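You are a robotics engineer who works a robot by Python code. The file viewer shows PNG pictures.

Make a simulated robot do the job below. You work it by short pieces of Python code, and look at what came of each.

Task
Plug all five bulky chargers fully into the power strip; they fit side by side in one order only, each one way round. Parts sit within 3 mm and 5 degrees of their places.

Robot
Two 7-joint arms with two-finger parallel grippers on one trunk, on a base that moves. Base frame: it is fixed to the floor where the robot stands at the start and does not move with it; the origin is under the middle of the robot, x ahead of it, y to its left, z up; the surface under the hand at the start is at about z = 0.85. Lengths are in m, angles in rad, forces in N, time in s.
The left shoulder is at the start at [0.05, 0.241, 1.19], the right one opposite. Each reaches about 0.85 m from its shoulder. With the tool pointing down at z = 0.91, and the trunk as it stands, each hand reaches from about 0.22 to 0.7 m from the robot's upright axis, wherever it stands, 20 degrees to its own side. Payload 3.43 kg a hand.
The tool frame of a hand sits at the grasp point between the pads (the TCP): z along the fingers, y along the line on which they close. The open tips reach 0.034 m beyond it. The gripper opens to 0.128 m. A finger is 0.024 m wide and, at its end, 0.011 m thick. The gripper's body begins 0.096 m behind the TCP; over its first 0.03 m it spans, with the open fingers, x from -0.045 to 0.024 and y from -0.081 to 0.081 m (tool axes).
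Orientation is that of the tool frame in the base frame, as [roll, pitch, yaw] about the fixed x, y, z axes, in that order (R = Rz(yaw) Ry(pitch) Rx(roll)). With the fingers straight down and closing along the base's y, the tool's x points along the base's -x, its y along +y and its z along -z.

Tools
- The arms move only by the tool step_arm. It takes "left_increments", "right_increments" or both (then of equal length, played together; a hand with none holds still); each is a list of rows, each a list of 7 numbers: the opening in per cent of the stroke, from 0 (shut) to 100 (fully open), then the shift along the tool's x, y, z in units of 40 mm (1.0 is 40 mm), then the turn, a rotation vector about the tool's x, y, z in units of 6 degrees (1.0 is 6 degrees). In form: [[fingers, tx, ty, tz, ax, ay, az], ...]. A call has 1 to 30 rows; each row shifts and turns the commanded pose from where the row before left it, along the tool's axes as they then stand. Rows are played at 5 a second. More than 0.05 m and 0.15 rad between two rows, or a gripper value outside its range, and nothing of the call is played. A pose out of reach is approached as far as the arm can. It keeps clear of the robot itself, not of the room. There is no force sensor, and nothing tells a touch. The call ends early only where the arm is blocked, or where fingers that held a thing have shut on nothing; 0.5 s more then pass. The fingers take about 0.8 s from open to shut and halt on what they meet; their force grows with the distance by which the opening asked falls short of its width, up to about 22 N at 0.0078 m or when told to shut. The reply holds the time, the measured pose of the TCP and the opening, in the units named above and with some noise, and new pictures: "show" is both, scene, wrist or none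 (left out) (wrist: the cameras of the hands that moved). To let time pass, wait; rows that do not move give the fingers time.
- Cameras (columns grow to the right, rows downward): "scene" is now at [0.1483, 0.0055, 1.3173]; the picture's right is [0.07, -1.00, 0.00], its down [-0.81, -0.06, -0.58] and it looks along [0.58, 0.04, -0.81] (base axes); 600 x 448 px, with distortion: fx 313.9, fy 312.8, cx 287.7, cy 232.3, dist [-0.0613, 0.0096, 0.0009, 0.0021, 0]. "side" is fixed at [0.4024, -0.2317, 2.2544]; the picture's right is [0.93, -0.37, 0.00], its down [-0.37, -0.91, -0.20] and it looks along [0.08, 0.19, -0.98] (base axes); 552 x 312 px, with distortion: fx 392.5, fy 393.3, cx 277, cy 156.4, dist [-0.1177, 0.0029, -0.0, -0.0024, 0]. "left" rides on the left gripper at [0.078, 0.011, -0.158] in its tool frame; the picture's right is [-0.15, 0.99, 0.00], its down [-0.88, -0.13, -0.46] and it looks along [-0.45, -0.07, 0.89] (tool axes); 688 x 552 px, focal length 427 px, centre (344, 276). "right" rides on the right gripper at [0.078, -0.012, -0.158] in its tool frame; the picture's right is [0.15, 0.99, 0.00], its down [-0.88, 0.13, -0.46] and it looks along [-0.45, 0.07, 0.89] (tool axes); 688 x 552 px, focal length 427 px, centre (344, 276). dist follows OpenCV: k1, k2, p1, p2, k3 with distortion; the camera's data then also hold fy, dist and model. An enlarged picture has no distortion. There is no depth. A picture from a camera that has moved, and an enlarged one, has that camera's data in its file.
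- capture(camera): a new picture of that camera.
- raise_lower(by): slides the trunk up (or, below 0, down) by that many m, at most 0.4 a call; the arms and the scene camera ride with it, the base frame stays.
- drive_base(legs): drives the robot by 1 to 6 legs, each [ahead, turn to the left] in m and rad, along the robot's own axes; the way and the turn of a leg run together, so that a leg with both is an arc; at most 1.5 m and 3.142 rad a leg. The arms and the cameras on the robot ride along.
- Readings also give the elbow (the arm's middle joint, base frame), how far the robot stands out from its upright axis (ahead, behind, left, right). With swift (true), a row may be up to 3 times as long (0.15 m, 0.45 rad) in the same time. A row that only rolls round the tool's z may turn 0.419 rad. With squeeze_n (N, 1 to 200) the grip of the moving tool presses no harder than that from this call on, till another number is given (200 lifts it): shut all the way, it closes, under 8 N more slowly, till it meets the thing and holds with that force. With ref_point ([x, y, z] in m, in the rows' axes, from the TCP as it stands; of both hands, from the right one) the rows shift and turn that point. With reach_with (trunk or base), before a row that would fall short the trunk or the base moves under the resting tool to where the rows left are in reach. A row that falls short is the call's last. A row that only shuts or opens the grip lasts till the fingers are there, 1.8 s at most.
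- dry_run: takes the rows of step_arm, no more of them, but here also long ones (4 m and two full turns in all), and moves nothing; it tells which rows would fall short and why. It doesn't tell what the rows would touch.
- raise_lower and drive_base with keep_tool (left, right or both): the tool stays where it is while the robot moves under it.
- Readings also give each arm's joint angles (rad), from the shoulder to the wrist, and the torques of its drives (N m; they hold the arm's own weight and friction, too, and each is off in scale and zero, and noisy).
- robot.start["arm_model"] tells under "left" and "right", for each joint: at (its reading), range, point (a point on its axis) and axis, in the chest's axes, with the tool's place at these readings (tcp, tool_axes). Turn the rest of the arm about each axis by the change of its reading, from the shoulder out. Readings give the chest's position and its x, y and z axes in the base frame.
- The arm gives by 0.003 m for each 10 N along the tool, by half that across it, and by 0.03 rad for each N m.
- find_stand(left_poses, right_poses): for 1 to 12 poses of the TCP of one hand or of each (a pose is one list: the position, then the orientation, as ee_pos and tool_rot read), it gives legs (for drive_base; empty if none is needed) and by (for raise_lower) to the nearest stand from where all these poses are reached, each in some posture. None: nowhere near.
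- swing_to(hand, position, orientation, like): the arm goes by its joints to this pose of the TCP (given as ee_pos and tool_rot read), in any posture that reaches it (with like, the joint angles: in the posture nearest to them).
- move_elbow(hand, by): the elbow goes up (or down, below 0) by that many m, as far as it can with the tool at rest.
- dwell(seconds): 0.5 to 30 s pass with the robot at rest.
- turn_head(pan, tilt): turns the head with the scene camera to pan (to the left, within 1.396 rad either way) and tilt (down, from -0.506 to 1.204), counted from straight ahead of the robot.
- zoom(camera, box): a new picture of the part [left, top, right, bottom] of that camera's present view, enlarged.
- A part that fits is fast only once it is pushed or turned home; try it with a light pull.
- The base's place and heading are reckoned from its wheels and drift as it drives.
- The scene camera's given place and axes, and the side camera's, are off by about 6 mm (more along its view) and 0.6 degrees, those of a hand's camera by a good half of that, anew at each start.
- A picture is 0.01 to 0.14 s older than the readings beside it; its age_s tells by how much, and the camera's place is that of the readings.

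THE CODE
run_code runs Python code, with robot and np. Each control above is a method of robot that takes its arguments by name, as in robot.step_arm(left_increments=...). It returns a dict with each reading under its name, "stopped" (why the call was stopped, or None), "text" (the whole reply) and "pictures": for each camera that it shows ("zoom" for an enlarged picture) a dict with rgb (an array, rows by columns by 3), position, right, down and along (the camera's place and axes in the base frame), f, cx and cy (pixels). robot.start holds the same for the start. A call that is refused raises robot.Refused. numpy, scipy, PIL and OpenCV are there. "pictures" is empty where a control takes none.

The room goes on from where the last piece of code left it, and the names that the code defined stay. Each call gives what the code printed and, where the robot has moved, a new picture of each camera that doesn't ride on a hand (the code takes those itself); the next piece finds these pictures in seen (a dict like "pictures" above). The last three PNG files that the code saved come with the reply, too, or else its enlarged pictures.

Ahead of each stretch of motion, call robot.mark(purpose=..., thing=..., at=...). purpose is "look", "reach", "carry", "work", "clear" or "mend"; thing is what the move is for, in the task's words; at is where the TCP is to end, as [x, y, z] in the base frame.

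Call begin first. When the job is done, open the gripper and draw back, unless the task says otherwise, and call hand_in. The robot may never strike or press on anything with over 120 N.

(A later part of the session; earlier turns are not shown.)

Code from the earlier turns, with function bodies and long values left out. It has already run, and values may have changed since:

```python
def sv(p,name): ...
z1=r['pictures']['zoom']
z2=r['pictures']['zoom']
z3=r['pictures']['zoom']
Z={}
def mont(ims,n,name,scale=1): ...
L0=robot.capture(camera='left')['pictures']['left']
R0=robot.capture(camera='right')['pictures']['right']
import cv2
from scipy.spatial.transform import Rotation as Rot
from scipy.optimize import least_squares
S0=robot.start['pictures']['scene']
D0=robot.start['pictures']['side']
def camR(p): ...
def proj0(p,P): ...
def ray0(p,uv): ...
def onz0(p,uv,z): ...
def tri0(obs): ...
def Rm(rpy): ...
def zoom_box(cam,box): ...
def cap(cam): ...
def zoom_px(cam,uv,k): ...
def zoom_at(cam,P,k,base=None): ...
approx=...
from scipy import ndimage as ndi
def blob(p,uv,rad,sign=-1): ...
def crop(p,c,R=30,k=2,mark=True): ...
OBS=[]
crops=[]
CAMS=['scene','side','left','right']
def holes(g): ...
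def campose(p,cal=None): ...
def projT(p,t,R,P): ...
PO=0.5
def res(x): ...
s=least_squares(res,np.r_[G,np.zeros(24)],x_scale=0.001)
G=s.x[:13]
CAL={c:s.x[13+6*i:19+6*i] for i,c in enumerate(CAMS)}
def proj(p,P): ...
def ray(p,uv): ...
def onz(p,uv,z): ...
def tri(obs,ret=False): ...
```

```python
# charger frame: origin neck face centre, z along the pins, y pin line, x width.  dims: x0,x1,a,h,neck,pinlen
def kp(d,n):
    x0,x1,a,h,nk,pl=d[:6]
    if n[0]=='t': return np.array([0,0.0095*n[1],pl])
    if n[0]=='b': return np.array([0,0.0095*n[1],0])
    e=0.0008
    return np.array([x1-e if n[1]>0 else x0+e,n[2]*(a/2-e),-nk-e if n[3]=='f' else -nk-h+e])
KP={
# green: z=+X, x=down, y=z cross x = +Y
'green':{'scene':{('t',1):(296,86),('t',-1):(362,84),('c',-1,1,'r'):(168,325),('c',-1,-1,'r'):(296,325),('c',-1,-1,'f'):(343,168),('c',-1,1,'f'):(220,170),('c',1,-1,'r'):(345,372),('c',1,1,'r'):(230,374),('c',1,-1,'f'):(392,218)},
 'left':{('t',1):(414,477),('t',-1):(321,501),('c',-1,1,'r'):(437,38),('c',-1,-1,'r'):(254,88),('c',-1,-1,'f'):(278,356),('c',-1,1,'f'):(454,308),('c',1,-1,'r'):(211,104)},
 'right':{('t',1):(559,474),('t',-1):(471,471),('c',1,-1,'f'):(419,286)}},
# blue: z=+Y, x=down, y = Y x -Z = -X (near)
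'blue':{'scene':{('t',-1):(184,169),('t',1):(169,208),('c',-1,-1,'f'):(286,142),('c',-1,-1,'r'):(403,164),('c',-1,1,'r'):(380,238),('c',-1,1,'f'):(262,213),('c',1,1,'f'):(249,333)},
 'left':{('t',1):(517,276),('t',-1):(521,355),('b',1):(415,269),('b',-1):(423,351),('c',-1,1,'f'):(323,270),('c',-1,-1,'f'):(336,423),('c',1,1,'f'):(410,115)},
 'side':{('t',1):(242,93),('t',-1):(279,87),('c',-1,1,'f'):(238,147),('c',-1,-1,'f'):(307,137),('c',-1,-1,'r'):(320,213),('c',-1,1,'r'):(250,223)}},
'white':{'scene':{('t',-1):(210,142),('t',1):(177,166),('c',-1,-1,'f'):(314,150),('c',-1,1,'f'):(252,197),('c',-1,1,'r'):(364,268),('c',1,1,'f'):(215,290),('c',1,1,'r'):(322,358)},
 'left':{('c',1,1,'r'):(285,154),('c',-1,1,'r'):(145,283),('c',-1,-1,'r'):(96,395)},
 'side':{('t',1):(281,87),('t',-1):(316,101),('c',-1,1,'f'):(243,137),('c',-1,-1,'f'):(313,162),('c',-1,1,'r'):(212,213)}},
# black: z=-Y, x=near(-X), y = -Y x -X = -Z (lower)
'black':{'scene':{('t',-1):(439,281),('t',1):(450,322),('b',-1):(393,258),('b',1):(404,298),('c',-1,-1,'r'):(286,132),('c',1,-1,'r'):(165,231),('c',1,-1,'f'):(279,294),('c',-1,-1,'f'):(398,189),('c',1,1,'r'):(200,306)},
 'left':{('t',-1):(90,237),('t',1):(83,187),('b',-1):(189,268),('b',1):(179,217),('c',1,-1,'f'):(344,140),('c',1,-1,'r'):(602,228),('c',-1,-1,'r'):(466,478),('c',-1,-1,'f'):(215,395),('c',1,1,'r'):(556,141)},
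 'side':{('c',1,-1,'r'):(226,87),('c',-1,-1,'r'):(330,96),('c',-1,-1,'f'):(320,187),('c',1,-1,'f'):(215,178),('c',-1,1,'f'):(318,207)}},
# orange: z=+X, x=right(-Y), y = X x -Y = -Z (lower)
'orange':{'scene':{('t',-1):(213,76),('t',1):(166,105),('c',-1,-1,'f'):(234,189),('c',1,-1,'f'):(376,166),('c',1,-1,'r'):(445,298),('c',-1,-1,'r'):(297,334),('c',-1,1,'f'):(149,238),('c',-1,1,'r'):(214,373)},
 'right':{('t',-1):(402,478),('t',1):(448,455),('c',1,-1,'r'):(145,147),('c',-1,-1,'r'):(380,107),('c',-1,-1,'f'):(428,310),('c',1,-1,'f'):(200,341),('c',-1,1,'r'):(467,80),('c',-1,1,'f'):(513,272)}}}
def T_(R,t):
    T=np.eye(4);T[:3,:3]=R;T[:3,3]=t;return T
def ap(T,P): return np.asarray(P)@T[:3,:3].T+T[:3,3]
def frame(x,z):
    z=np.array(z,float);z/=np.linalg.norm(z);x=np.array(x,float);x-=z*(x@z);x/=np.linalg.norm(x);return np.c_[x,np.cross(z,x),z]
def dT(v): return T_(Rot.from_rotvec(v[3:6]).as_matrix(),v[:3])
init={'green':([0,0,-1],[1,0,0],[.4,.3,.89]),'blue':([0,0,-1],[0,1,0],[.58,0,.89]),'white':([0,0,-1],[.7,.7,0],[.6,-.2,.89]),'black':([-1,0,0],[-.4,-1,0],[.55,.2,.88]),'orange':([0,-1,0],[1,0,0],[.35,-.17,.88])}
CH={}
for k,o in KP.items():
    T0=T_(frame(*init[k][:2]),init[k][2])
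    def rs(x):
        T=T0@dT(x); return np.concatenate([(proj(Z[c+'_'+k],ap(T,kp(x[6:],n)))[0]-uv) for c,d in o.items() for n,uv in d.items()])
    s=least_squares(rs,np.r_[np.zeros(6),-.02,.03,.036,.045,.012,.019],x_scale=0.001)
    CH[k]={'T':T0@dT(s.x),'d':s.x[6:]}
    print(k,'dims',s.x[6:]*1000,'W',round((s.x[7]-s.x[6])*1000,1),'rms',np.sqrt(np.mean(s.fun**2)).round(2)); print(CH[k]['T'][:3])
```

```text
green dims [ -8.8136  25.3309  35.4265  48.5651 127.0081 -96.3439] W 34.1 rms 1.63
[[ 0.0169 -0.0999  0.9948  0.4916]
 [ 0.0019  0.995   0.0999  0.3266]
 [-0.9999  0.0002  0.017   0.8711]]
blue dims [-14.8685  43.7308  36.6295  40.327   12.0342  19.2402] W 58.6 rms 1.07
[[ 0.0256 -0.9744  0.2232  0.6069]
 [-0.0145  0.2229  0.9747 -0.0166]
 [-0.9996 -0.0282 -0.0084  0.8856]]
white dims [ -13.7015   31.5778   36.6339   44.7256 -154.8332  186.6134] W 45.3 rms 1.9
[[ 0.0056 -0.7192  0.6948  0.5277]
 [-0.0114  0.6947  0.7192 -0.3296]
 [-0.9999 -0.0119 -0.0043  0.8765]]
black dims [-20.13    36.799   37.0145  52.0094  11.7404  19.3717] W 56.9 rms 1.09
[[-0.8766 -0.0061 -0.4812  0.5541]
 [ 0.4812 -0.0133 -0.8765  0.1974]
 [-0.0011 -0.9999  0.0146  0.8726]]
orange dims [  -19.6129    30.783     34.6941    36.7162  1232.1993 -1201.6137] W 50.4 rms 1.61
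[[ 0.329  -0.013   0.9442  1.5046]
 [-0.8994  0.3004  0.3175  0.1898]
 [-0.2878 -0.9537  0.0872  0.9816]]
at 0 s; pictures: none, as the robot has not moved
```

```python
for k,o in KP.items():
    T0=T_(frame(*init[k][:2]),init[k][2])
    def rs(x):
        T=T0@dT(x); return np.concatenate([(proj(Z[c+'_'+k],ap(T,kp(np.r_[x[6:],.012,.019],n)))[0]-uv) for c,d in o.items() for n,uv in d.items()])
    s=least_squares(rs,np.r_[np.zeros(6),-.02,.03,.036,.045],x_scale=0.001)
    CH[k]={'T':T0@dT(s.x),'d':np.r_[s.x[6:],.012,.019]}
    print(k,'dims',s.x[6:]*1000,'W',round((s.x[7]-s.x[6])*1000,1),'rms',np.sqrt(np.mean(s.fun**2)).round(2), CH[k]['T'][:3,3])
RB=0.003; RP=0.002
def samples(d,C,n=9):
    """silhouette samples (point, tangent, kind) in the charger frame for a camera at C (charger frame)"""
    x0,x1,a,h,nk,pl=d[:6]; rb=d[6] if len(d)>6 else RB
    lo=np.array([x0,-a/2,-nk-h])+rb; hi=np.array([x1,a/2,-nk])-rb; out=[]
    def tang(c,ax,r):
        v=C-c; v=v-ax*(v@ax); D=np.linalg.norm(v); u=v/D; w=np.cross(ax,u); ca=r/D; sa=np.sqrt(1-ca*ca)
        return [u*ca+w*sa,u*ca-w*sa]
    for ax in range(3):
        i,j=[q for q in range(3) if q!=ax]; A=np.eye(3)[ax]
        for si in(-1,1):
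            for sj in(-1,1):
                c=np.zeros(3); c[i]=hi[i] if si>0 else lo[i]; c[j]=hi[j] if sj>0 else lo[j]
                for m,nn in enumerate(tang(c,A,rb)):
                    ok=nn[i]*si>0.03 and nn[j]*sj>0.03
                    for t in np.linspace(.06,.94,n):
                        c2=c.copy(); c2[ax]=lo[ax]+t*(hi[ax]-lo[ax]); out.append((c2+rb*nn,A,nn,'body',ok))
    A=np.array([0,0,1.])
    for sy in(-1,1):
        c=np.array([0,sy*.0095,0])
        for nn in tang(c,A,RP):
            for t in np.linspace(.1,.85,n): out.append((c+A*t*pl+RP*nn,A,nn,'pin',True))
    return out
def hit_box(C,P,lo,hi,eps=0.0004):
    d=P-C; L=np.linalg.norm(d); d=d/L
    t1=(lo-C)/d; t2=(hi-C)/d; tn=np.minimum(t1,t2).max(); tf=np.maximum(t1,t2).min()
    return tn<tf and tn<L-eps
def visible(d,C,P,kind):
    x0,x1,a,h,nk,pl=d[:6]
    if kind!='body' and hit_box(C,P,np.array([x0,-a/2,-nk-h]),np.array([x1,a/2,-nk])): return False
    if hit_box(C,P,np.array([-.0075,-.018,-nk]),np.array([.0075,.018,0.0005])): return False
    return True
def draw(p,T,d,k=1,im=None,col=(255,255,0),gam=0.6):
    if im is None: im=cv2.resize((255*(p['rgb']/255.)**gam).astype(np.uint8),None,fx=k,fy=k,interpolation=cv2.INTER_CUBIC)
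    C=ap(np.linalg.inv(T),campose(p)[0])
    for P,A,nn,kind,ok in samples(d,C):
        if ok and visible(d,C,P,kind):
            u=(proj(p,ap(T,P))[0]+.5)*k-.5
            if np.abs(u).max()<1e4: cv2.circle(im,(int(u[0]*16),int(u[1]*16)),16,col,-1,cv2.LINE_AA,4)
    for sy in(-1,1):
        u=(proj(p,ap(T,[0,sy*.0095,d[5]]))[0]+.5)*k-.5
        if np.abs(u).max()<1e4: cv2.circle(im,(int(u[0]*16),int(u[1]*16)),20,(255,0,0),-1,cv2.LINE_AA,4)
    return im
ims=[draw(Z[c+'_'+k],CH[k]['T'],CH[k]['d']) for k in KP for c in KP[k]]
mont(ims[:6],3,'a.png',0.9); mont(ims[6:12],3,'b.png',0.9); mont(ims[12:],3,'c.png',0.9)
```

```text
green dims [-9.0121 25.1339 35.4254 48.4427] W 34.1 rms 1.67 [0.3771 0.3151 0.8689]
blue dims [-14.8877  43.6289  36.6569  40.441 ] W 58.5 rms 1.12 [ 0.6068 -0.0165  0.8857]
white dims [-13.4572  31.8475  36.6219  45.0106] W 45.3 rms 1.97 [ 0.6438 -0.2093  0.8761]
black dims [-20.153   36.7801  36.9733  51.9326] W 56.9 rms 1.14 [0.554  0.1972 0.8726]
orange dims [-19.7309  30.6612  34.731   36.6111] W 50.4 rms 1.68 [ 0.3524 -0.1979  0.875 ]
at 0 s; pictures: a.png, b.png, c.png
```

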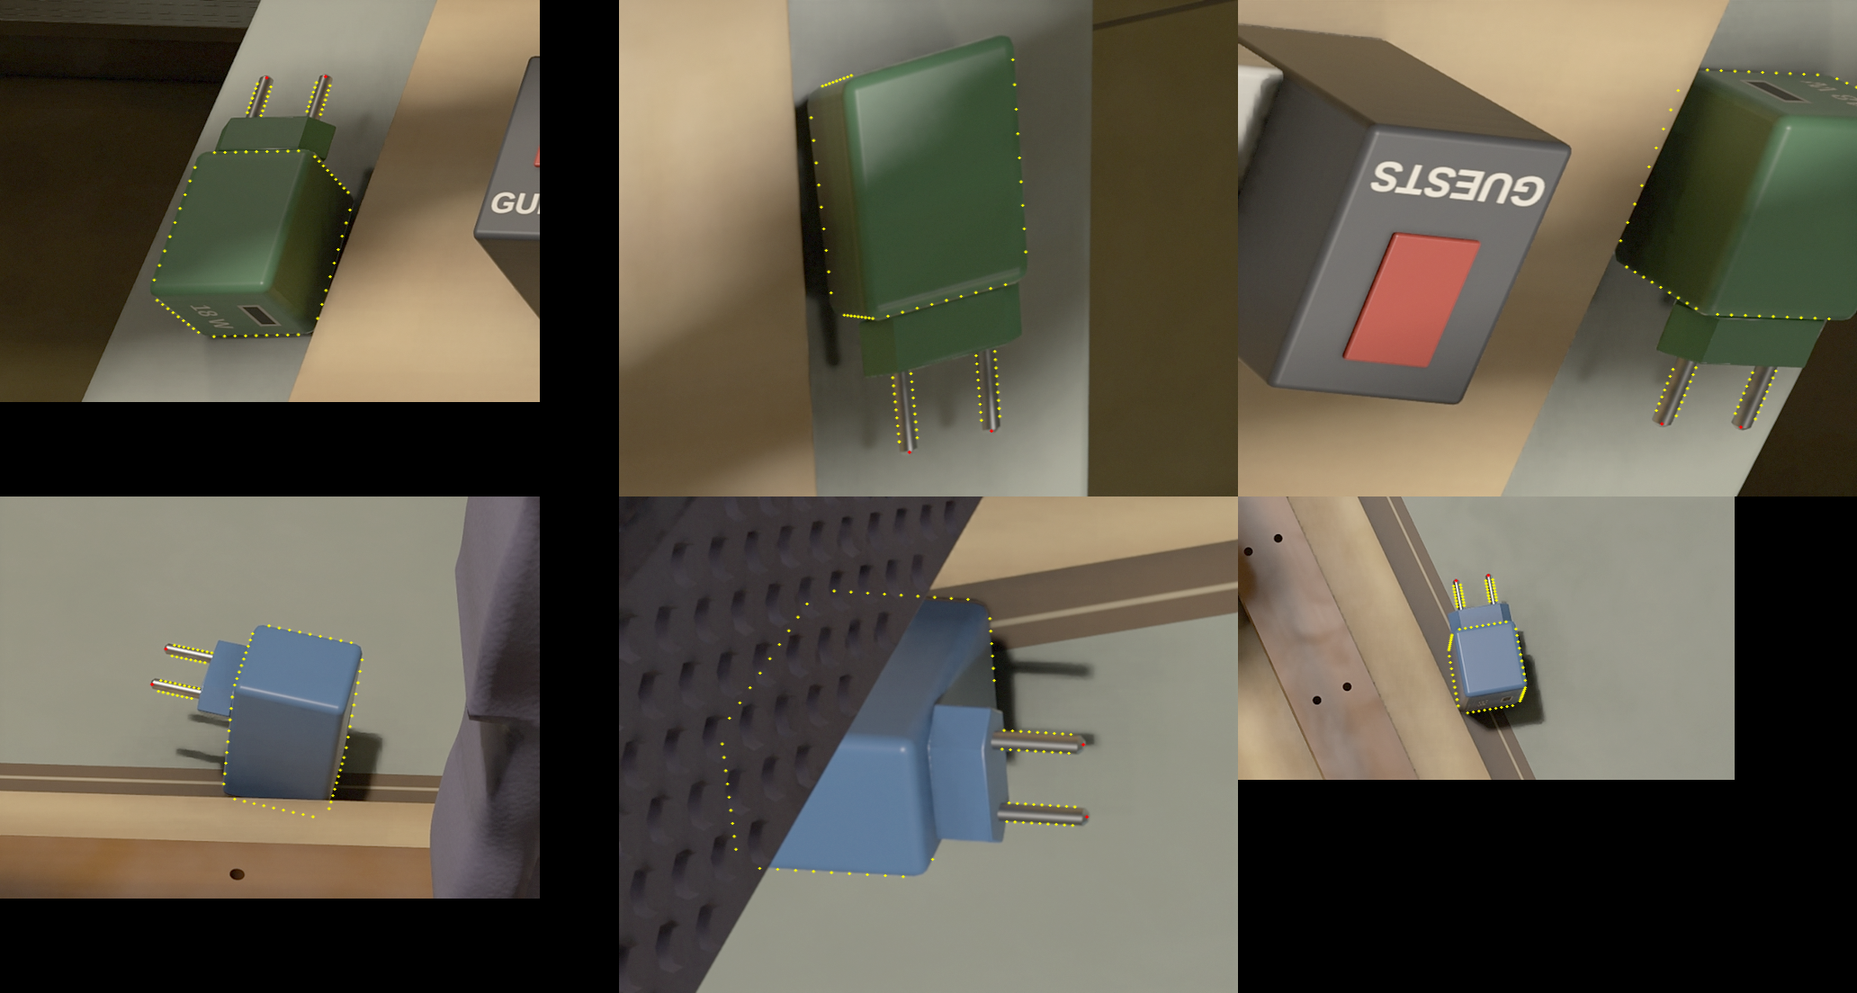

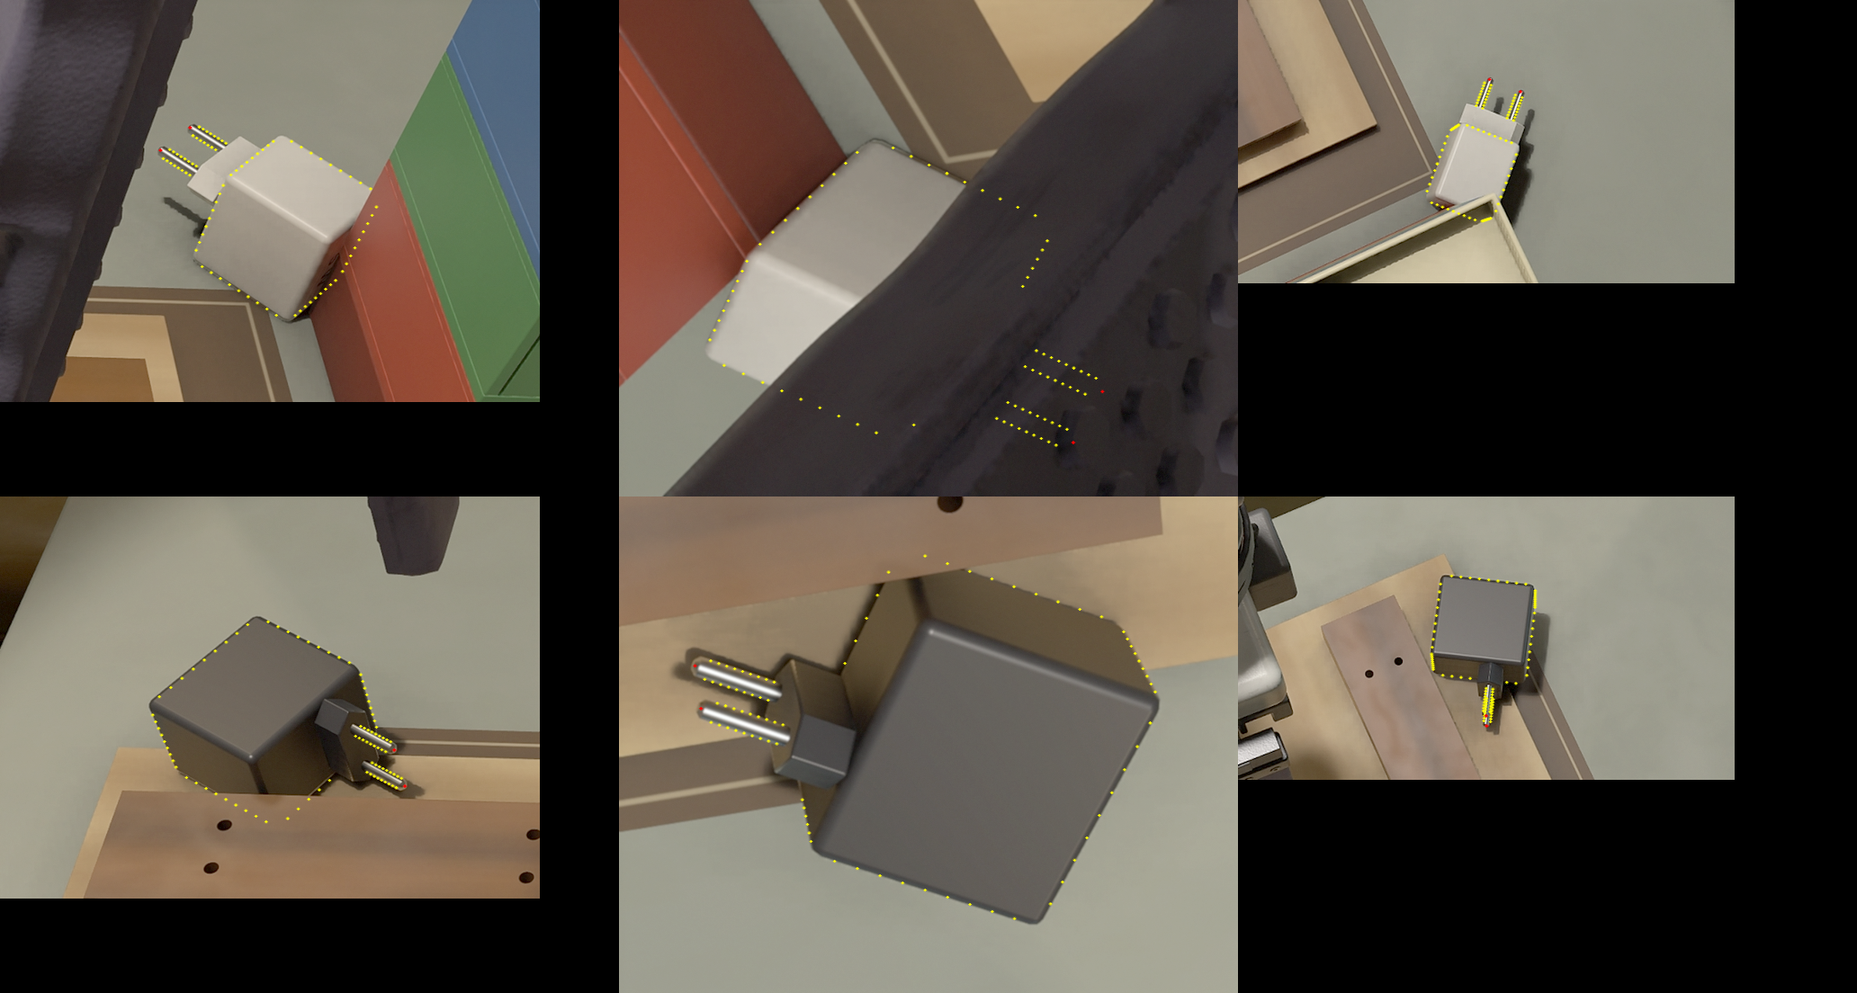

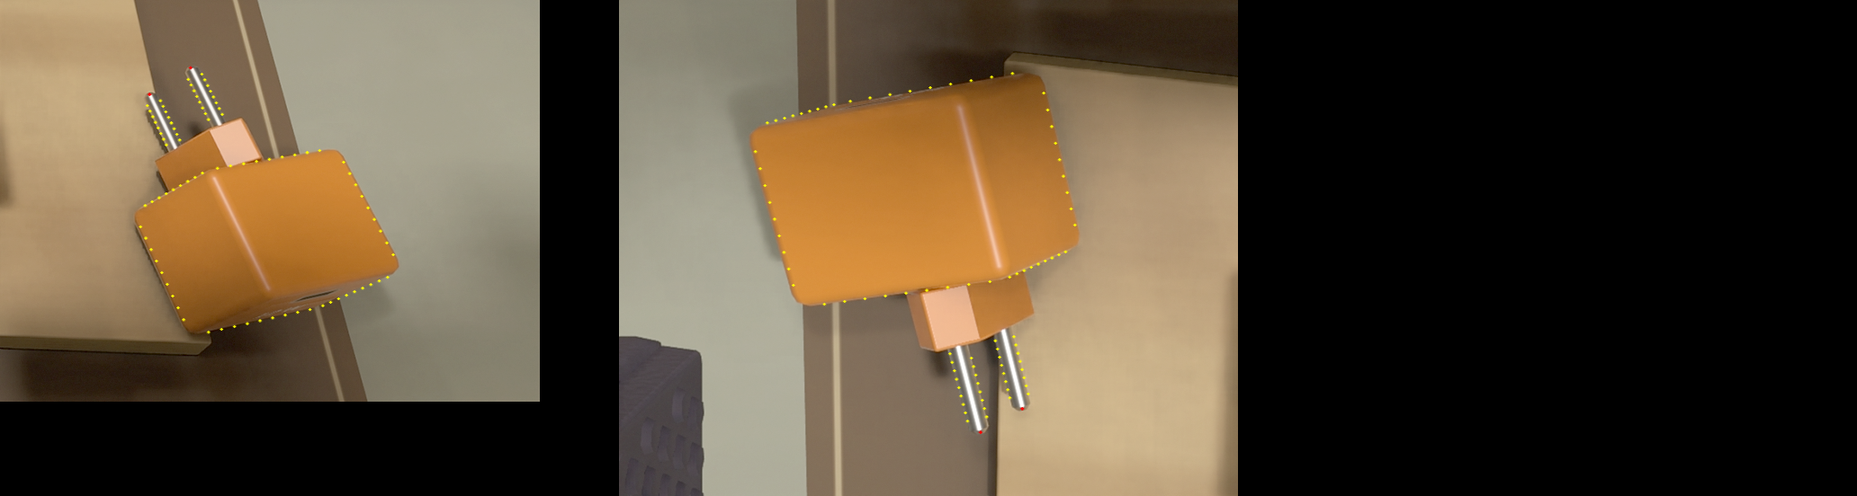

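```python
z1['cam']='scene';z2['cam']='scene'; S0['cam']='scene'; D0['cam']='side'; L0['cam']='left'; R0['cam']='right'; z3['cam']='side'
TS=T_(Rm([0,0,G[3]]),G[:3]); iTS=np.linalg.inv(TS)
def m_(cam,uv): return (Z['all_'+cam],(np.array(uv)+.5)/1.4-.5-approx[cam][0])
pts={'G top near in':[(z1,(163,265)),m_('left',(712,830)),m_('right',(1795,1013))],
'G top far in':[(z1,(196,129)),m_('left',(745,1016)),m_('right',(1748,1143))],
'G top near out':[(z1,(47,262)),m_('left',(841,803)),m_('right',(1895,1024))],
'G top far out':[(z1,(89,127)),m_('left',(865,994)),m_('right',(1840,1152))],
'A top near in':[(z2,(391,293)),m_('right',(1159,947))],
'A top far in':[(z2,(379,153)),m_('right',(1143,1083))],
'A top near out':[(z2,(511,296)),m_('right',(1050,936))],
'A top far out':[(z2,(489,156)),m_('right',(1041,1073))],
'A bottom near out':[(z2,(466,368)),m_('right',(1059,895))],
'switch':[(z1,(141,210)),m_('left',(762,893)),m_('right',(1803,1066))]}
for n,o in pts.items():
    P,e=tri(o,True); print(n,P,ap(iTS,P)*1000,np.abs(e).max())
print('2 pitch',2*G[4])
Z['scene_box']=zoom_px('scene',(480,180),2.6); Z['side_box']=zoom_px('side',(335,235),3.2)
mont([Z['scene_box']['rgb'],Z['side_box']['rgb']],2,'a.png',1.6)
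```

```text
G top near in [0.3223 0.1715 0.9223] [-28.5583 122.0141  30.0034] 1.7
G top far in [0.3791 0.1738 0.9249] [ 28.2842 122.0298  32.5728] 1.4
G top near out [0.3207 0.2134 0.9222] [-28.4977 163.9409  29.8511] 0.5
G top far out [0.3781 0.2157 0.9231] [ 28.9605 163.8863  30.7559] 0.6
A top near in [ 0.3331 -0.0837  0.9209] [ -28.1301 -133.3689   28.5242] 0.2
A top far in [ 0.3886 -0.0813  0.9252] [  27.4357 -133.2859   32.8674] 0.4
A top near out [ 0.3348 -0.126   0.9215] [ -28.0974 -175.7066   29.2031] 0.4
A top far out [ 0.3903 -0.1228  0.9253] [  27.491  -174.8072   32.9924] 0.0
A bottom near out [ 0.335  -0.1256  0.8548] [ -27.8851 -175.3183  -37.5401] 1.0
switch [0.3431 0.1848 0.9229] [ -7.2402 134.4479  30.5241] 1.9
2 pitch 0.10578603189571549
at 0 s; pictures: a.png
```

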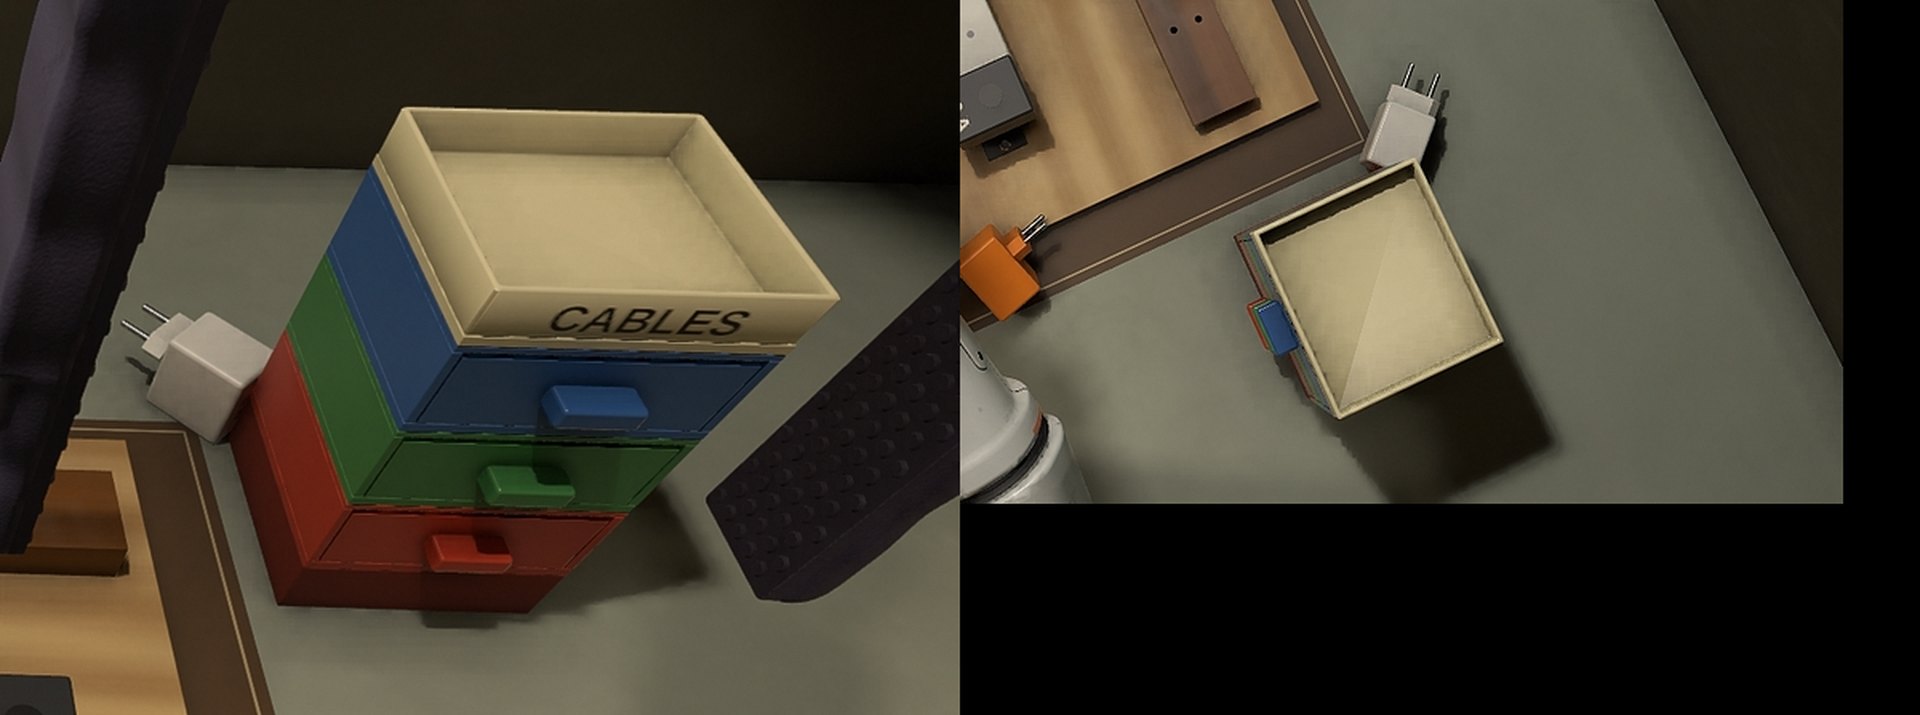

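```python
sb=lambda uv:(Z['scene_box'],(np.array(uv)+.5)/1.6-.5); db=lambda uv:(Z['side_box'],(np.array(uv)+.5)/1.6-.5-[600,0])
for n,o in {'box top near left':[sb((497,288)),db((1252,233))],'top far left':[sb((403,108)),db((1415,159))],'top far right':[sb((703,115)),db((1503,340))],'top near right':[sb((839,296)),db((1339,417))],'bottom near left':[sb((279,604)),db((1234,238))],
 'board far right':[sb((123,440)),db((1320,102))],'rack far right':[sb((112,472)),db((1253,97))],'mat far right':[sb((196,424)),db((1372,150))]}.items():
    print(n,*tri(o,True))
print('wall',onz(*sb((200,165)),.844),onz(*sb((900,183)),.844),onz(*db((1655,0)),.844))
print('table',onz(S0,(73,342),.844),onz(S0,(163,122),.844),onz(S0,(590,363),.844))
print('board',onz(S0,(116,322),.854),onz(S0,(163,192),.854),onz(S0,(424,334),.854))
print('wall top in side',[onz(D0,(400,100),z) for z in (1.2,1.3,1.4,1.5)])
a=zoom_px('side',(205,85),4); b=zoom_px('side',(210,205),4); c=zoom_px('side',(190,160),1.5)
mont([a['rgb'],b['rgb'],c['rgb'],D0['rgb']],2,'a.png',1.7)
```

```text
box top near left [ 0.4885 -0.2521  1.0436] [array([0.4, 0.2]), array([ 0.1, -0.2])]
top far left [ 0.5989 -0.2486  1.0423] [array([0.3, 0.1]), array([ 0. , -0.2])]
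top far right [ 0.6037 -0.3678  1.0428] [array([-0.9, -0.4]), array([-0.2,  0.6])]
top near right [ 0.4946 -0.3713  1.0433] [array([-0., -0.]), array([-0.,  0.])]
bottom near left [ 0.4899 -0.2538  0.8443] [array([0.4, 0.3]), array([ 0.1, -0.3])]
board far right [ 0.5835 -0.1883  0.8534] [array([0.9, 0.4]), array([ 0.1, -0.7])]
rack far right [ 0.5375 -0.169   0.8798] [array([0., 0.]), array([ 0., -0.])]
mat far right [ 0.6057 -0.233   0.8453] [array([1.4, 0.7]), array([ 0.1, -1.1])]
wall [ 0.8416 -0.2728  0.844 ] [ 0.8599 -0.7245  0.844 ] [ 0.8393 -0.2124  0.844 ]
table [0.2479 0.3456 0.844 ] [0.814 0.378 0.844] [ 0.2749 -0.4534  0.844 ]
board [0.283  0.2828 0.854 ] [0.5606 0.2923 0.854 ] [ 0.3026 -0.1959  0.854 ]
wall top in side [array([ 0.8702, -0.0099,  1.2   ]), array([ 0.8255, -0.031 ,  1.3   ]), array([ 0.7809, -0.0521,  1.4   ]), array([ 0.7362, -0.0732,  1.5   ])]
at 0 s; pictures: a.png
```

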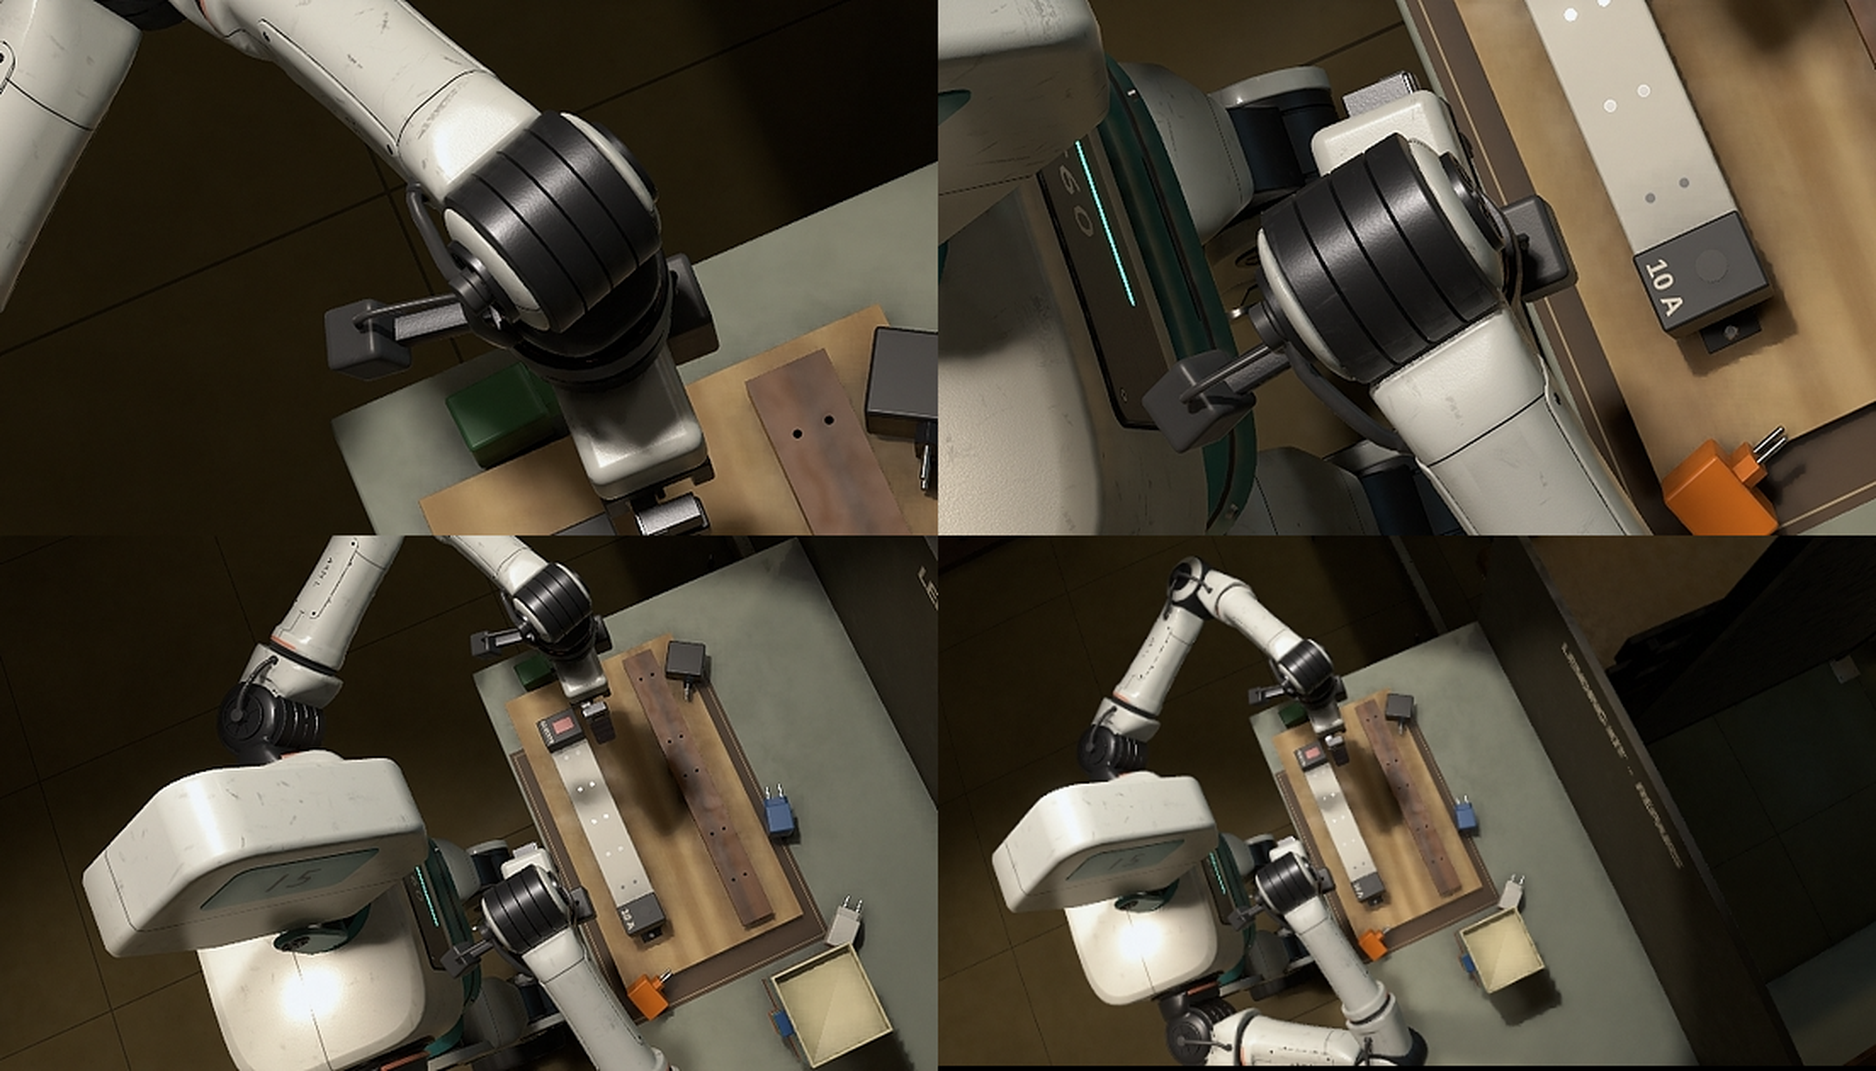

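```python
AM={h:{k:np.array(v) for k,v in robot.start['arm_model'][h].items()} for h in('left','right')}
ST={k:v for k,v in robot.start.items() if k not in('pictures','arm_model','text')}
def rotv(v):
    th=np.linalg.norm(v)
    if th<1e-12: return np.eye(3)
    k=v/th;K=np.array([[0,-k[2],k[1]],[k[2],0,-k[0]],[-k[1],k[0],0]]);return np.eye(3)+np.sin(th)*K+(1-np.cos(th))*K@K
def fk(h,q,chest=None,full=False):
    m=AM[h]; R=np.eye(3); t=np.array(ST['chest position'] if chest is None else chest,float); pts=[];axs=[]
    for i in range(7):
        a=m['axis'][i]/np.linalg.norm(m['axis'][i]); p=m['point'][i]
        pts.append(R@p+t); axs.append(R@a)
        Ri=rotv(a*(q[i]-m['at'][i])); t=t+R@(p-Ri@p); R=R@Ri
    U,_,V=np.linalg.svd(m['tool_axes'].T)
    T=T_(R@U@V,R@m['tcp']+t)
    return (T,np.array(pts),np.array(axs)) if full else T
def perr(T,Tg): return np.r_[Tg[:3,3]-T[:3,3],Rot.from_matrix(Tg[:3,:3]@T[:3,:3].T).as_rotvec()]
def ik(h,Tg,q0,chest=None,it=80):
    q=np.array(q0,float); lo,hi=AM[h]['range'].T
    for i in range(it):
        T,P,A=fk(h,q,chest,True); e=perr(T,Tg); e[3:]*=0.25
        if np.linalg.norm(e)<2e-4: break
        J=np.r_[np.cross(A,T[:3,3]-P).T,A.T*0.25]
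        dq=J.T@np.linalg.solve(J@J.T+1e-4*np.eye(6),e)
        at=((q<=lo+.021)&(dq<0))|((q>=hi-.021)&(dq>0))
        if at.any(): J[:,at]=0; dq=J.T@np.linalg.solve(J@J.T+1e-4*np.eye(6),e)
        dq*=min(1,0.4/max(np.abs(dq).max(),1e-9)); q=np.clip(q+dq,lo+.02,hi-.02)
    return q,np.linalg.norm(e)
def margin(h,q): lo,hi=AM[h]['range'].T; return np.minimum(q-lo,hi-q).min()
def iks(h,Tg,chest=None,n=30,seed=0):
    rng=np.random.default_rng(seed); lo,hi=AM[h]['range'].T; out=[]
    for i in range(n):
        q0=np.clip(np.array([1.0,0.8,-1.0,1.6,-.8,1.2,0])+rng.normal(size=7)*[.9,.6,.8,.4,1,.8,1.5],lo+.05,hi-.05)
        q,e=ik(h,Tg,q0,chest)
        if e<5e-4: out.append(q)
    return sorted(out,key=lambda q:-margin(h,q))
def pose(h,st=None):
    st=ST if st is None else st
    return T_(Rm(st[h+'_tool_rot']),st[h+'_ee_pos'])
def sock(i):
    TS=T_(Rm([0,0,G[3]]),G[:3]); return TS@T_(frame([0,-1,0],[0,0,-1]),[0,(3-i)*G[4],0])
def grasp(tz,ty,tip):
    tz=np.array(tz,float);ty=np.array(ty,float);tz/=np.linalg.norm(tz); return T_(np.c_[np.cross(ty,tz),ty,tz],np.array(tip)-0.034*tz)
def rep(h,T,name,chest=None,n=2):
    s=iks(h,T,chest)
    print(name,h,'tcp',T[:3,3].round(3),'x',T[:3,0].round(2),'z',T[:3,2].round(2),len(s))
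    for q in s[:n]: print('    ',q.round(2),round(margin(h,q),2),'elbow',fk(h,q,chest,True)[1][3].round(2))
for ph in (45,55):
  c,s_=np.cos(np.radians(ph)),np.sin(np.radians(ph))
  for sg in(1,-1):
    g=grasp([c,0,s_],[0,sg,0],[.005,0,-.028])
    rep('left',CH['green']['T']@g,f'green pick {ph} {sg}'); rep('left',sock(5)@g,'green ins')
    g=grasp([0,c,s_],[sg,0,0],[.0055,0.006,-.022])
    rep('right',CH['orange']['T']@g,f'orange pick {ph} {sg}'); rep('right',sock(2)@g,'orange ins')
```

```text
green pick 45 1 left tcp [0.325 0.31  0.887] x [-0.69 -0.07 -0.72] z [ 0.71  0.07 -0.7 ] 0
green ins left tcp [ 0.359 -0.036  0.944] x [ 0.03 -0.71  0.71] z [ 0.03 -0.71 -0.71] 29
     [ 0.61  0.44 -0.79  2.13 -1.98  1.39 -0.34] 0.39 elbow [0.23 0.36 0.96]
     [ 0.51  0.33 -0.66  2.13 -2.05  1.52 -0.41] 0.39 elbow [0.21 0.33 0.94]
orange pick 45 1 right tcp [ 0.311 -0.223  0.887] x [0.68 0.01 0.73] z [ 0.66  0.44 -0.62] 0
orange ins right tcp [0.372 0.099 0.938] x [ 0.71  0.03 -0.71] z [-0.71 -0.03 -0.71] 0
green pick 45 -1 left tcp [0.325 0.31  0.887] x [0.69 0.07 0.72] z [ 0.71  0.07 -0.7 ] 0
green ins left tcp [ 0.359 -0.036  0.944] x [-0.03  0.71 -0.71] z [ 0.03 -0.71 -0.71] 28
     [ 0.52  0.34 -0.67  2.13  1.1  -1.51 -0.4 ] 0.39 elbow [0.21 0.33 0.94]
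     [ 0.94  0.63 -1.16  2.13  1.31 -1.06 -0.22] 0.39 elbow [0.27 0.41 1.04]
orange pick 45 -1 right tcp [ 0.311 -0.223  0.887] x [-0.68 -0.01 -0.73] z [ 0.66  0.44 -0.62] 0
orange ins right tcp [0.372 0.099 0.938] x [-0.71 -0.03  0.71] z [-0.71 -0.03 -0.71] 0
green pick 55 1 left tcp [0.321 0.309 0.883] x [-0.56 -0.06 -0.83] z [ 0.82  0.08 -0.56] 0
green ins left tcp [ 0.359 -0.04   0.948] x [ 0.03 -0.82  0.57] z [ 0.02 -0.57 -0.82] 29
     [ 1.04  0.51 -1.17  2.09 -1.87  1.28 -0.1 ] 0.42 elbow [0.29 0.38 1.05]
     [ 0.96  0.48 -1.09  2.09 -1.91  1.36 -0.13] 0.42 elbow [0.29 0.37 1.03]
orange pick 55 1 right tcp [ 0.307 -0.223  0.882] x [ 0.56 -0.06  0.83] z [ 0.76  0.43 -0.48] 0
orange ins right tcp [0.367 0.099 0.942] x [ 0.82  0.03 -0.57] z [-0.57 -0.02 -0.82] 23
     [ 1.46 -0.23 -1.58  0.86 -1.13  1.81  1.1 ] 0.17 elbow [ 0.35 -0.15  1.16]
     [ 1.43 -0.23 -1.53  0.86 -1.18  1.83  1.11] 0.17 elbow [ 0.35 -0.15  1.15]
green pick 55 -1 left tcp [0.321 0.309 0.883] x [0.56 0.06 0.83] z [ 0.82  0.08 -0.56] 0
green ins left tcp [ 0.359 -0.04   0.948] x [-0.03  0.82 -0.57] z [ 0.02 -0.57 -0.82] 19
     [ 0.79  0.38 -0.91  2.09  1.14 -1.53 -0.19] 0.42 elbow [0.27 0.34 0.99]
     [ 1.39  0.57 -1.54  2.09  1.41 -0.97 -0.02] 0.42 elbow [0.32 0.39 1.14]
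orange pick 55 -1 right tcp [ 0.307 -0.223  0.882] x [-0.56  0.06 -0.83] z [ 0.76  0.43 -0.48] 0
orange ins right tcp [0.367 0.099 0.942] x [-0.82 -0.03  0.57] z [-0.57 -0.02 -0.82] 19
     [ 1.49 -0.23 -1.65  0.86 -1.06  1.78 -2.06] 0.17 elbow [ 0.35 -0.15  1.16]
     [ 1.49 -0.23 -1.66  0.86 -1.05  1.77 -2.06] 0.17 elbow [ 0.35 -0.15  1.17]
at 0 s; pictures: none, as the robot has not moved
```

```python
def best(h,T,chest,n=12):
    s=iks(h,T,chest,n=n); return (round(margin(h,s[0]),2) if s else None)
for bx,tz in[(0,0),(0,.04),(-.1,.04),(-.15,0),(0,-.1),(.05,0),(.05,-.08)]:
    ch=[bx,0,1.19+tz]; o=[]
    for ph in(0,20,30,45):
        c,s_=np.cos(np.radians(ph)),np.sin(np.radians(ph))
        o.append(('g',ph,best('left',CH['green']['T']@grasp([c,0,s_],[0,-1,0],[.005,0,-.028]),ch)))
    for ph in(0,55):
        c,s_=np.cos(np.radians(ph)),np.sin(np.radians(ph))
        o.append(('o',ph,best('right',CH['orange']['T']@grasp([0,c,s_],[1,0,0],[.0055,0.006,-.022]),ch)))
    for ph in(0,45):
        c,s_=np.cos(np.radians(ph)),np.sin(np.radians(ph))
        o.append(('k',ph,best('left',CH['black']['T']@grasp([0,c,s_],[1,0,0],[.008,0.006,-.025]),ch)))
    for ph in(0,-20):
        c,s_=np.cos(np.radians(ph)),np.sin(np.radians(ph))
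        o.append(('bL',ph,best('left',CH['blue']['T']@grasp([c,0,s_],[0,-1,0],[.02,0,-.02]),ch)))
    for ph in(0,-10):
        c,s_=np.cos(np.radians(ph)),np.sin(np.radians(ph))
        o.append(('wR',ph,best('right',CH['white']['T']@grasp([c,0,s_],[0,-1,0],[.02,0,-.02]),ch)))
    print(bx,tz,' '.join(f'{a}{b}:{c}' for a,b,c in o))
a=zoom_px('right',(430,60),2); b=zoom_px('scene',(250,350),2.5); c=zoom_px('side',(215,250),5)
g_=lambda p,gam=0.5:(255*(p['rgb']/255.)**gam).astype(np.uint8)
mont([g_(a),g_(b),g_(c),g_(D0)],2,'a.png',1.3)
```

```text
0 0 g0:0.3 g20:None g30:None g45:None o0:0.26 o55:None k0:0.66 k45:None bL0:None bL-20:0.34 wR0:0.6 wR-10:None
0 0.04 g0:0.34 g20:0.05 g30:None g45:None o0:0.31 o55:0.12 k0:0.64 k45:None bL0:None bL-20:0.28 wR0:0.65 wR-10:None
-0.1 0.04 g0:0.7 g20:0.38 g30:0.26 g45:0.18 o0:0.69 o55:0.29 k0:None k45:None bL0:None bL-20:None wR0:None wR-10:None
-0.15 0 g0:0.62 g20:0.53 g30:0.38 g45:0.25 o0:0.7 o55:0.31 k0:None k45:None bL0:None bL-20:None wR0:None wR-10:None
0 -0.1 g0:0.29 g20:None g30:None g45:None o0:0.24 o55:None k0:0.57 k45:None bL0:None bL-20:0.37 wR0:0.48 wR-10:None
0.05 0 g0:0.12 g20:None g30:None g45:None o0:0.09 o55:None k0:0.66 k45:0.39 bL0:0.33 bL-20:0.56 wR0:0.64 wR-10:0.5
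0.05 -0.08 g0:0.1 g20:None g30:None g45:None o0:0.06 o55:None k0:0.59 k45:0.34 bL0:0.34 bL-20:0.57 wR0:0.5 wR-10:0.39
at 0 s; pictures: a.png
```

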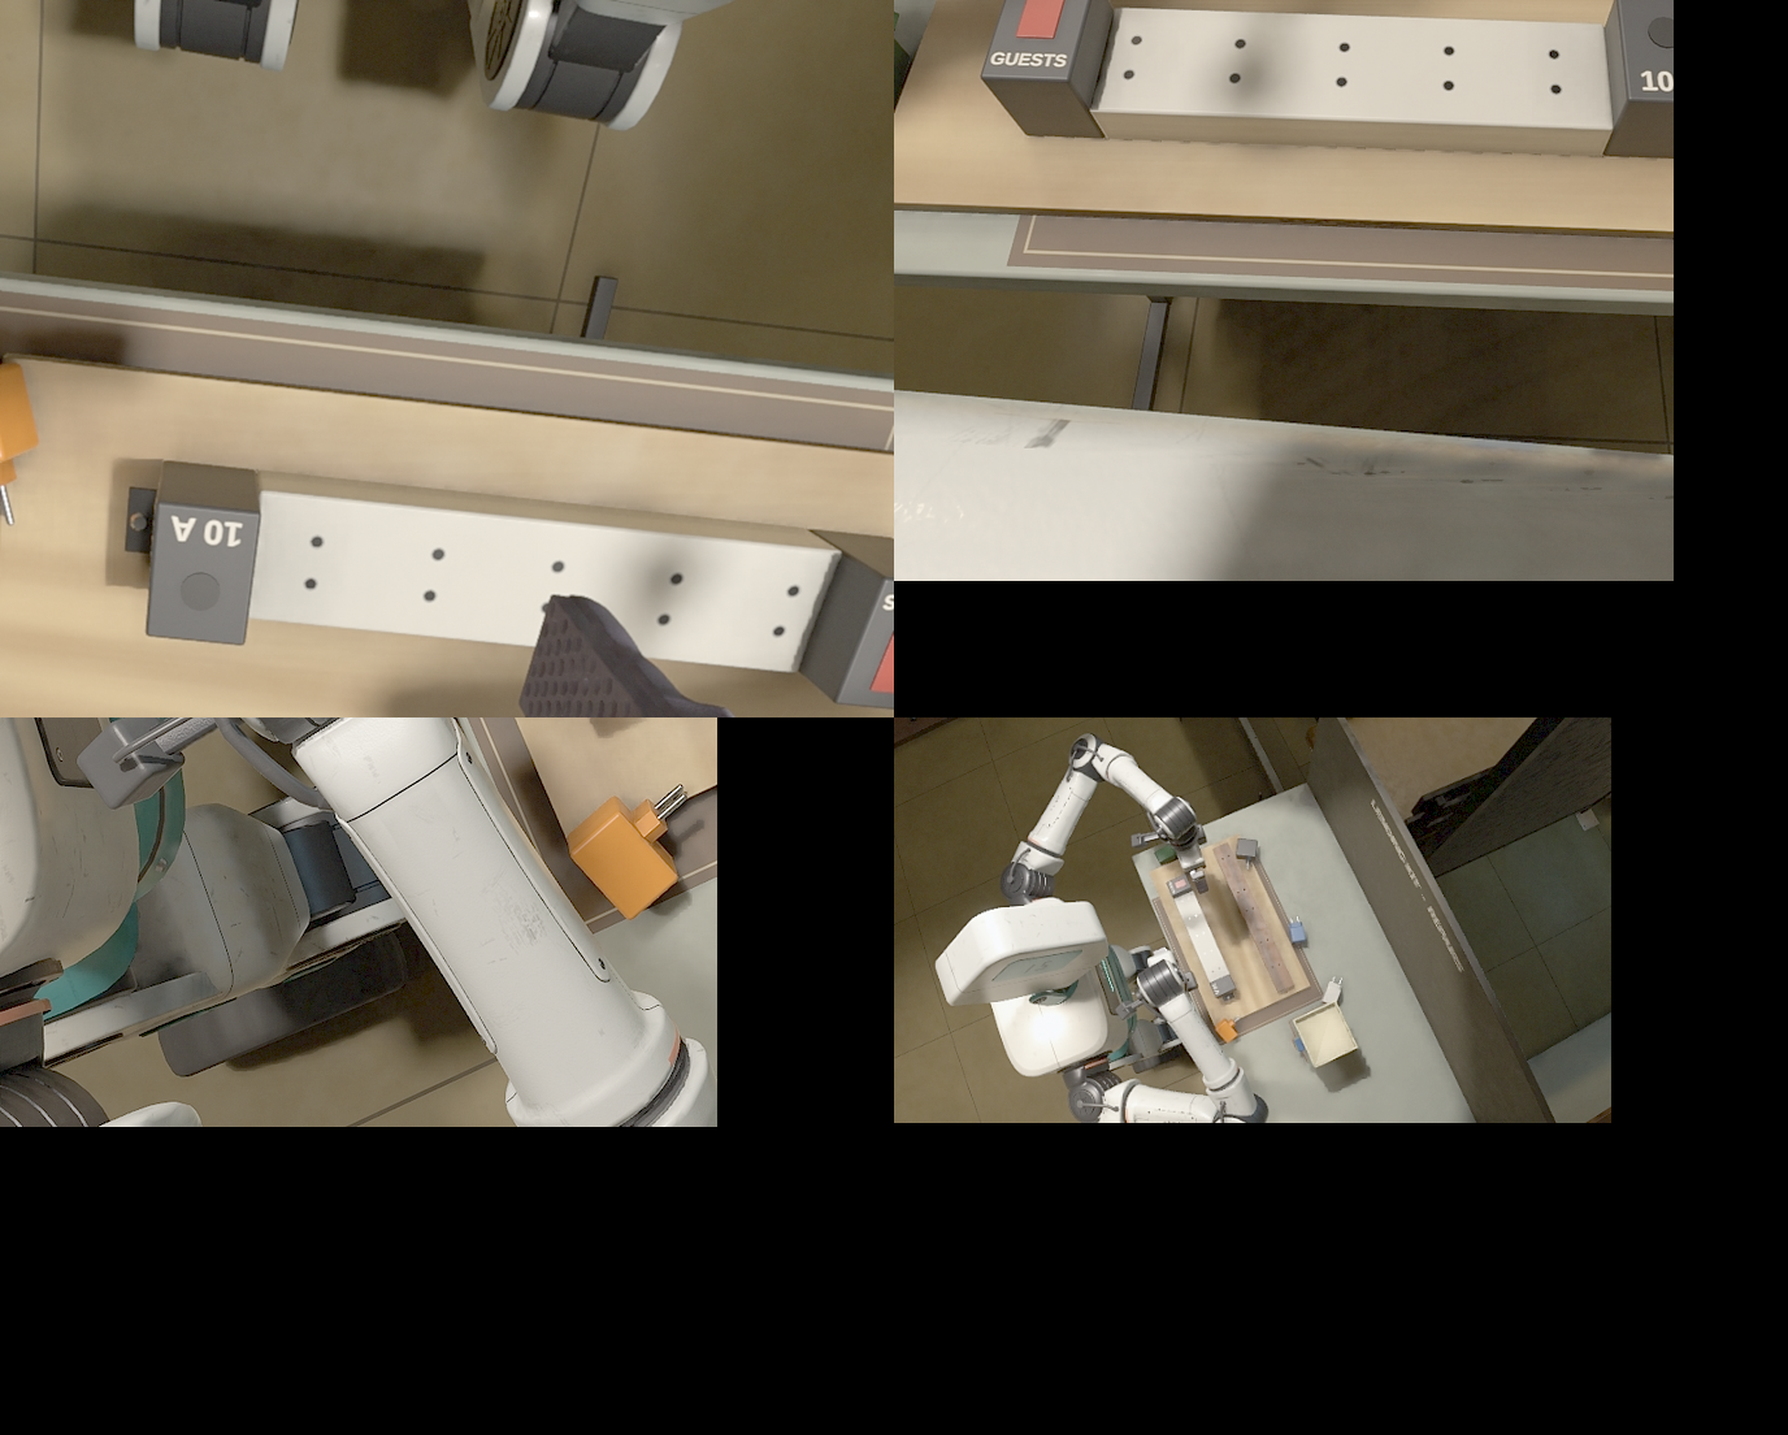

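```python
inv=np.linalg.inv
def rv(R): return Rot.from_matrix(R).as_rotvec()
def lerpT(A,B,s,w=None):
    w=rv(B[:3,:3]@A[:3,:3].T) if w is None else w
    return T_(rotv(w*s)@A[:3,:3],A[:3,3]+s*(B[:3,3]-A[:3,3]))
def sh(T,v): T=T.copy(); T[:3,3]+=v; return T
def back(T,d): return sh(T,-d*T[:3,2])
def rows_from(T0,Ts,op):
    out=[];T=T0; op=np.broadcast_to(op,(len(Ts),))
    for Tn,o in zip(Ts,op):
        D=inv(T)@Tn; out.append([float(np.clip(o/0.128*100,0,100)),*(D[:3,3]/0.04).tolist(),*(rv(D[:3,:3])/np.radians(6)).tolist()]); T=Tn
    return out
def cs(d): return np.cos(np.radians(d)),np.sin(np.radians(d))
# trial: both hands on the same faces of a charger held in front of the chest
Tc=T_(frame([0,-1,-1],[0,1,-1]),[.42,0,1.05])
for gap in(0.03,0.012,0.004,-0.01):
    gl=Tc@grasp([1,0,0],[0,-1,0],[.010,0,-.020]); gr=Tc@grasp([0,0,1],[0,-1,0],[.003,0,-.032-gap])
    r=robot.dry_run(left_increments=rows_from(pose('left'),[back(gl,.03),gl],.036),right_increments=rows_from(pose('right'),[back(gr,.08),gr],.036))
    print(gap,r['text'])
print({k:v for k,v in r.items() if k!='text'})
```

```text
0.03 left hand would fall short: row 1, 2 (row 1: joint 7 at its end (1 is at the shoulder); short by 0.037 m and 0.419 rad; another posture of the arm reaches the last pose; with reach_with the robot looks for a place from which the rows are in reach)
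0.012 left hand would fall short: row 1, 2 (row 1: joint 7 at its end (1 is at the shoulder); short by 0.037 m and 0.419 rad; another posture of the arm reaches the last pose; with reach_with the robot looks for a place from which the rows are in reach)
0.004 left hand would fall short: row 1, 2 (row 1: joint 7 at its end (1 is at the shoulder); short by 0.037 m and 0.419 rad; another posture of the arm reaches the last pose; with reach_with the robot looks for a place from which the rows are in reach)
-0.01 left hand would fall short: row 1, 2 (row 1: joint 7 at its end (1 is at the shoulder); short by 0.037 m and 0.419 rad; another posture of the arm reaches the last pose; with reach_with the robot looks for a place from which the rows are in reach)
{'stopped': None, 'left hand would fall short': 'row 1, 2 (row 1: joint 7 at its end (1 is at the shoulder); short by 0.037 m and 0.419 rad; another posture of the arm reaches the last pose; with reach_with the robot looks for a place from which the rows are in reach)', 'pictures': {}}
at 0 s; pictures: scene, side
```

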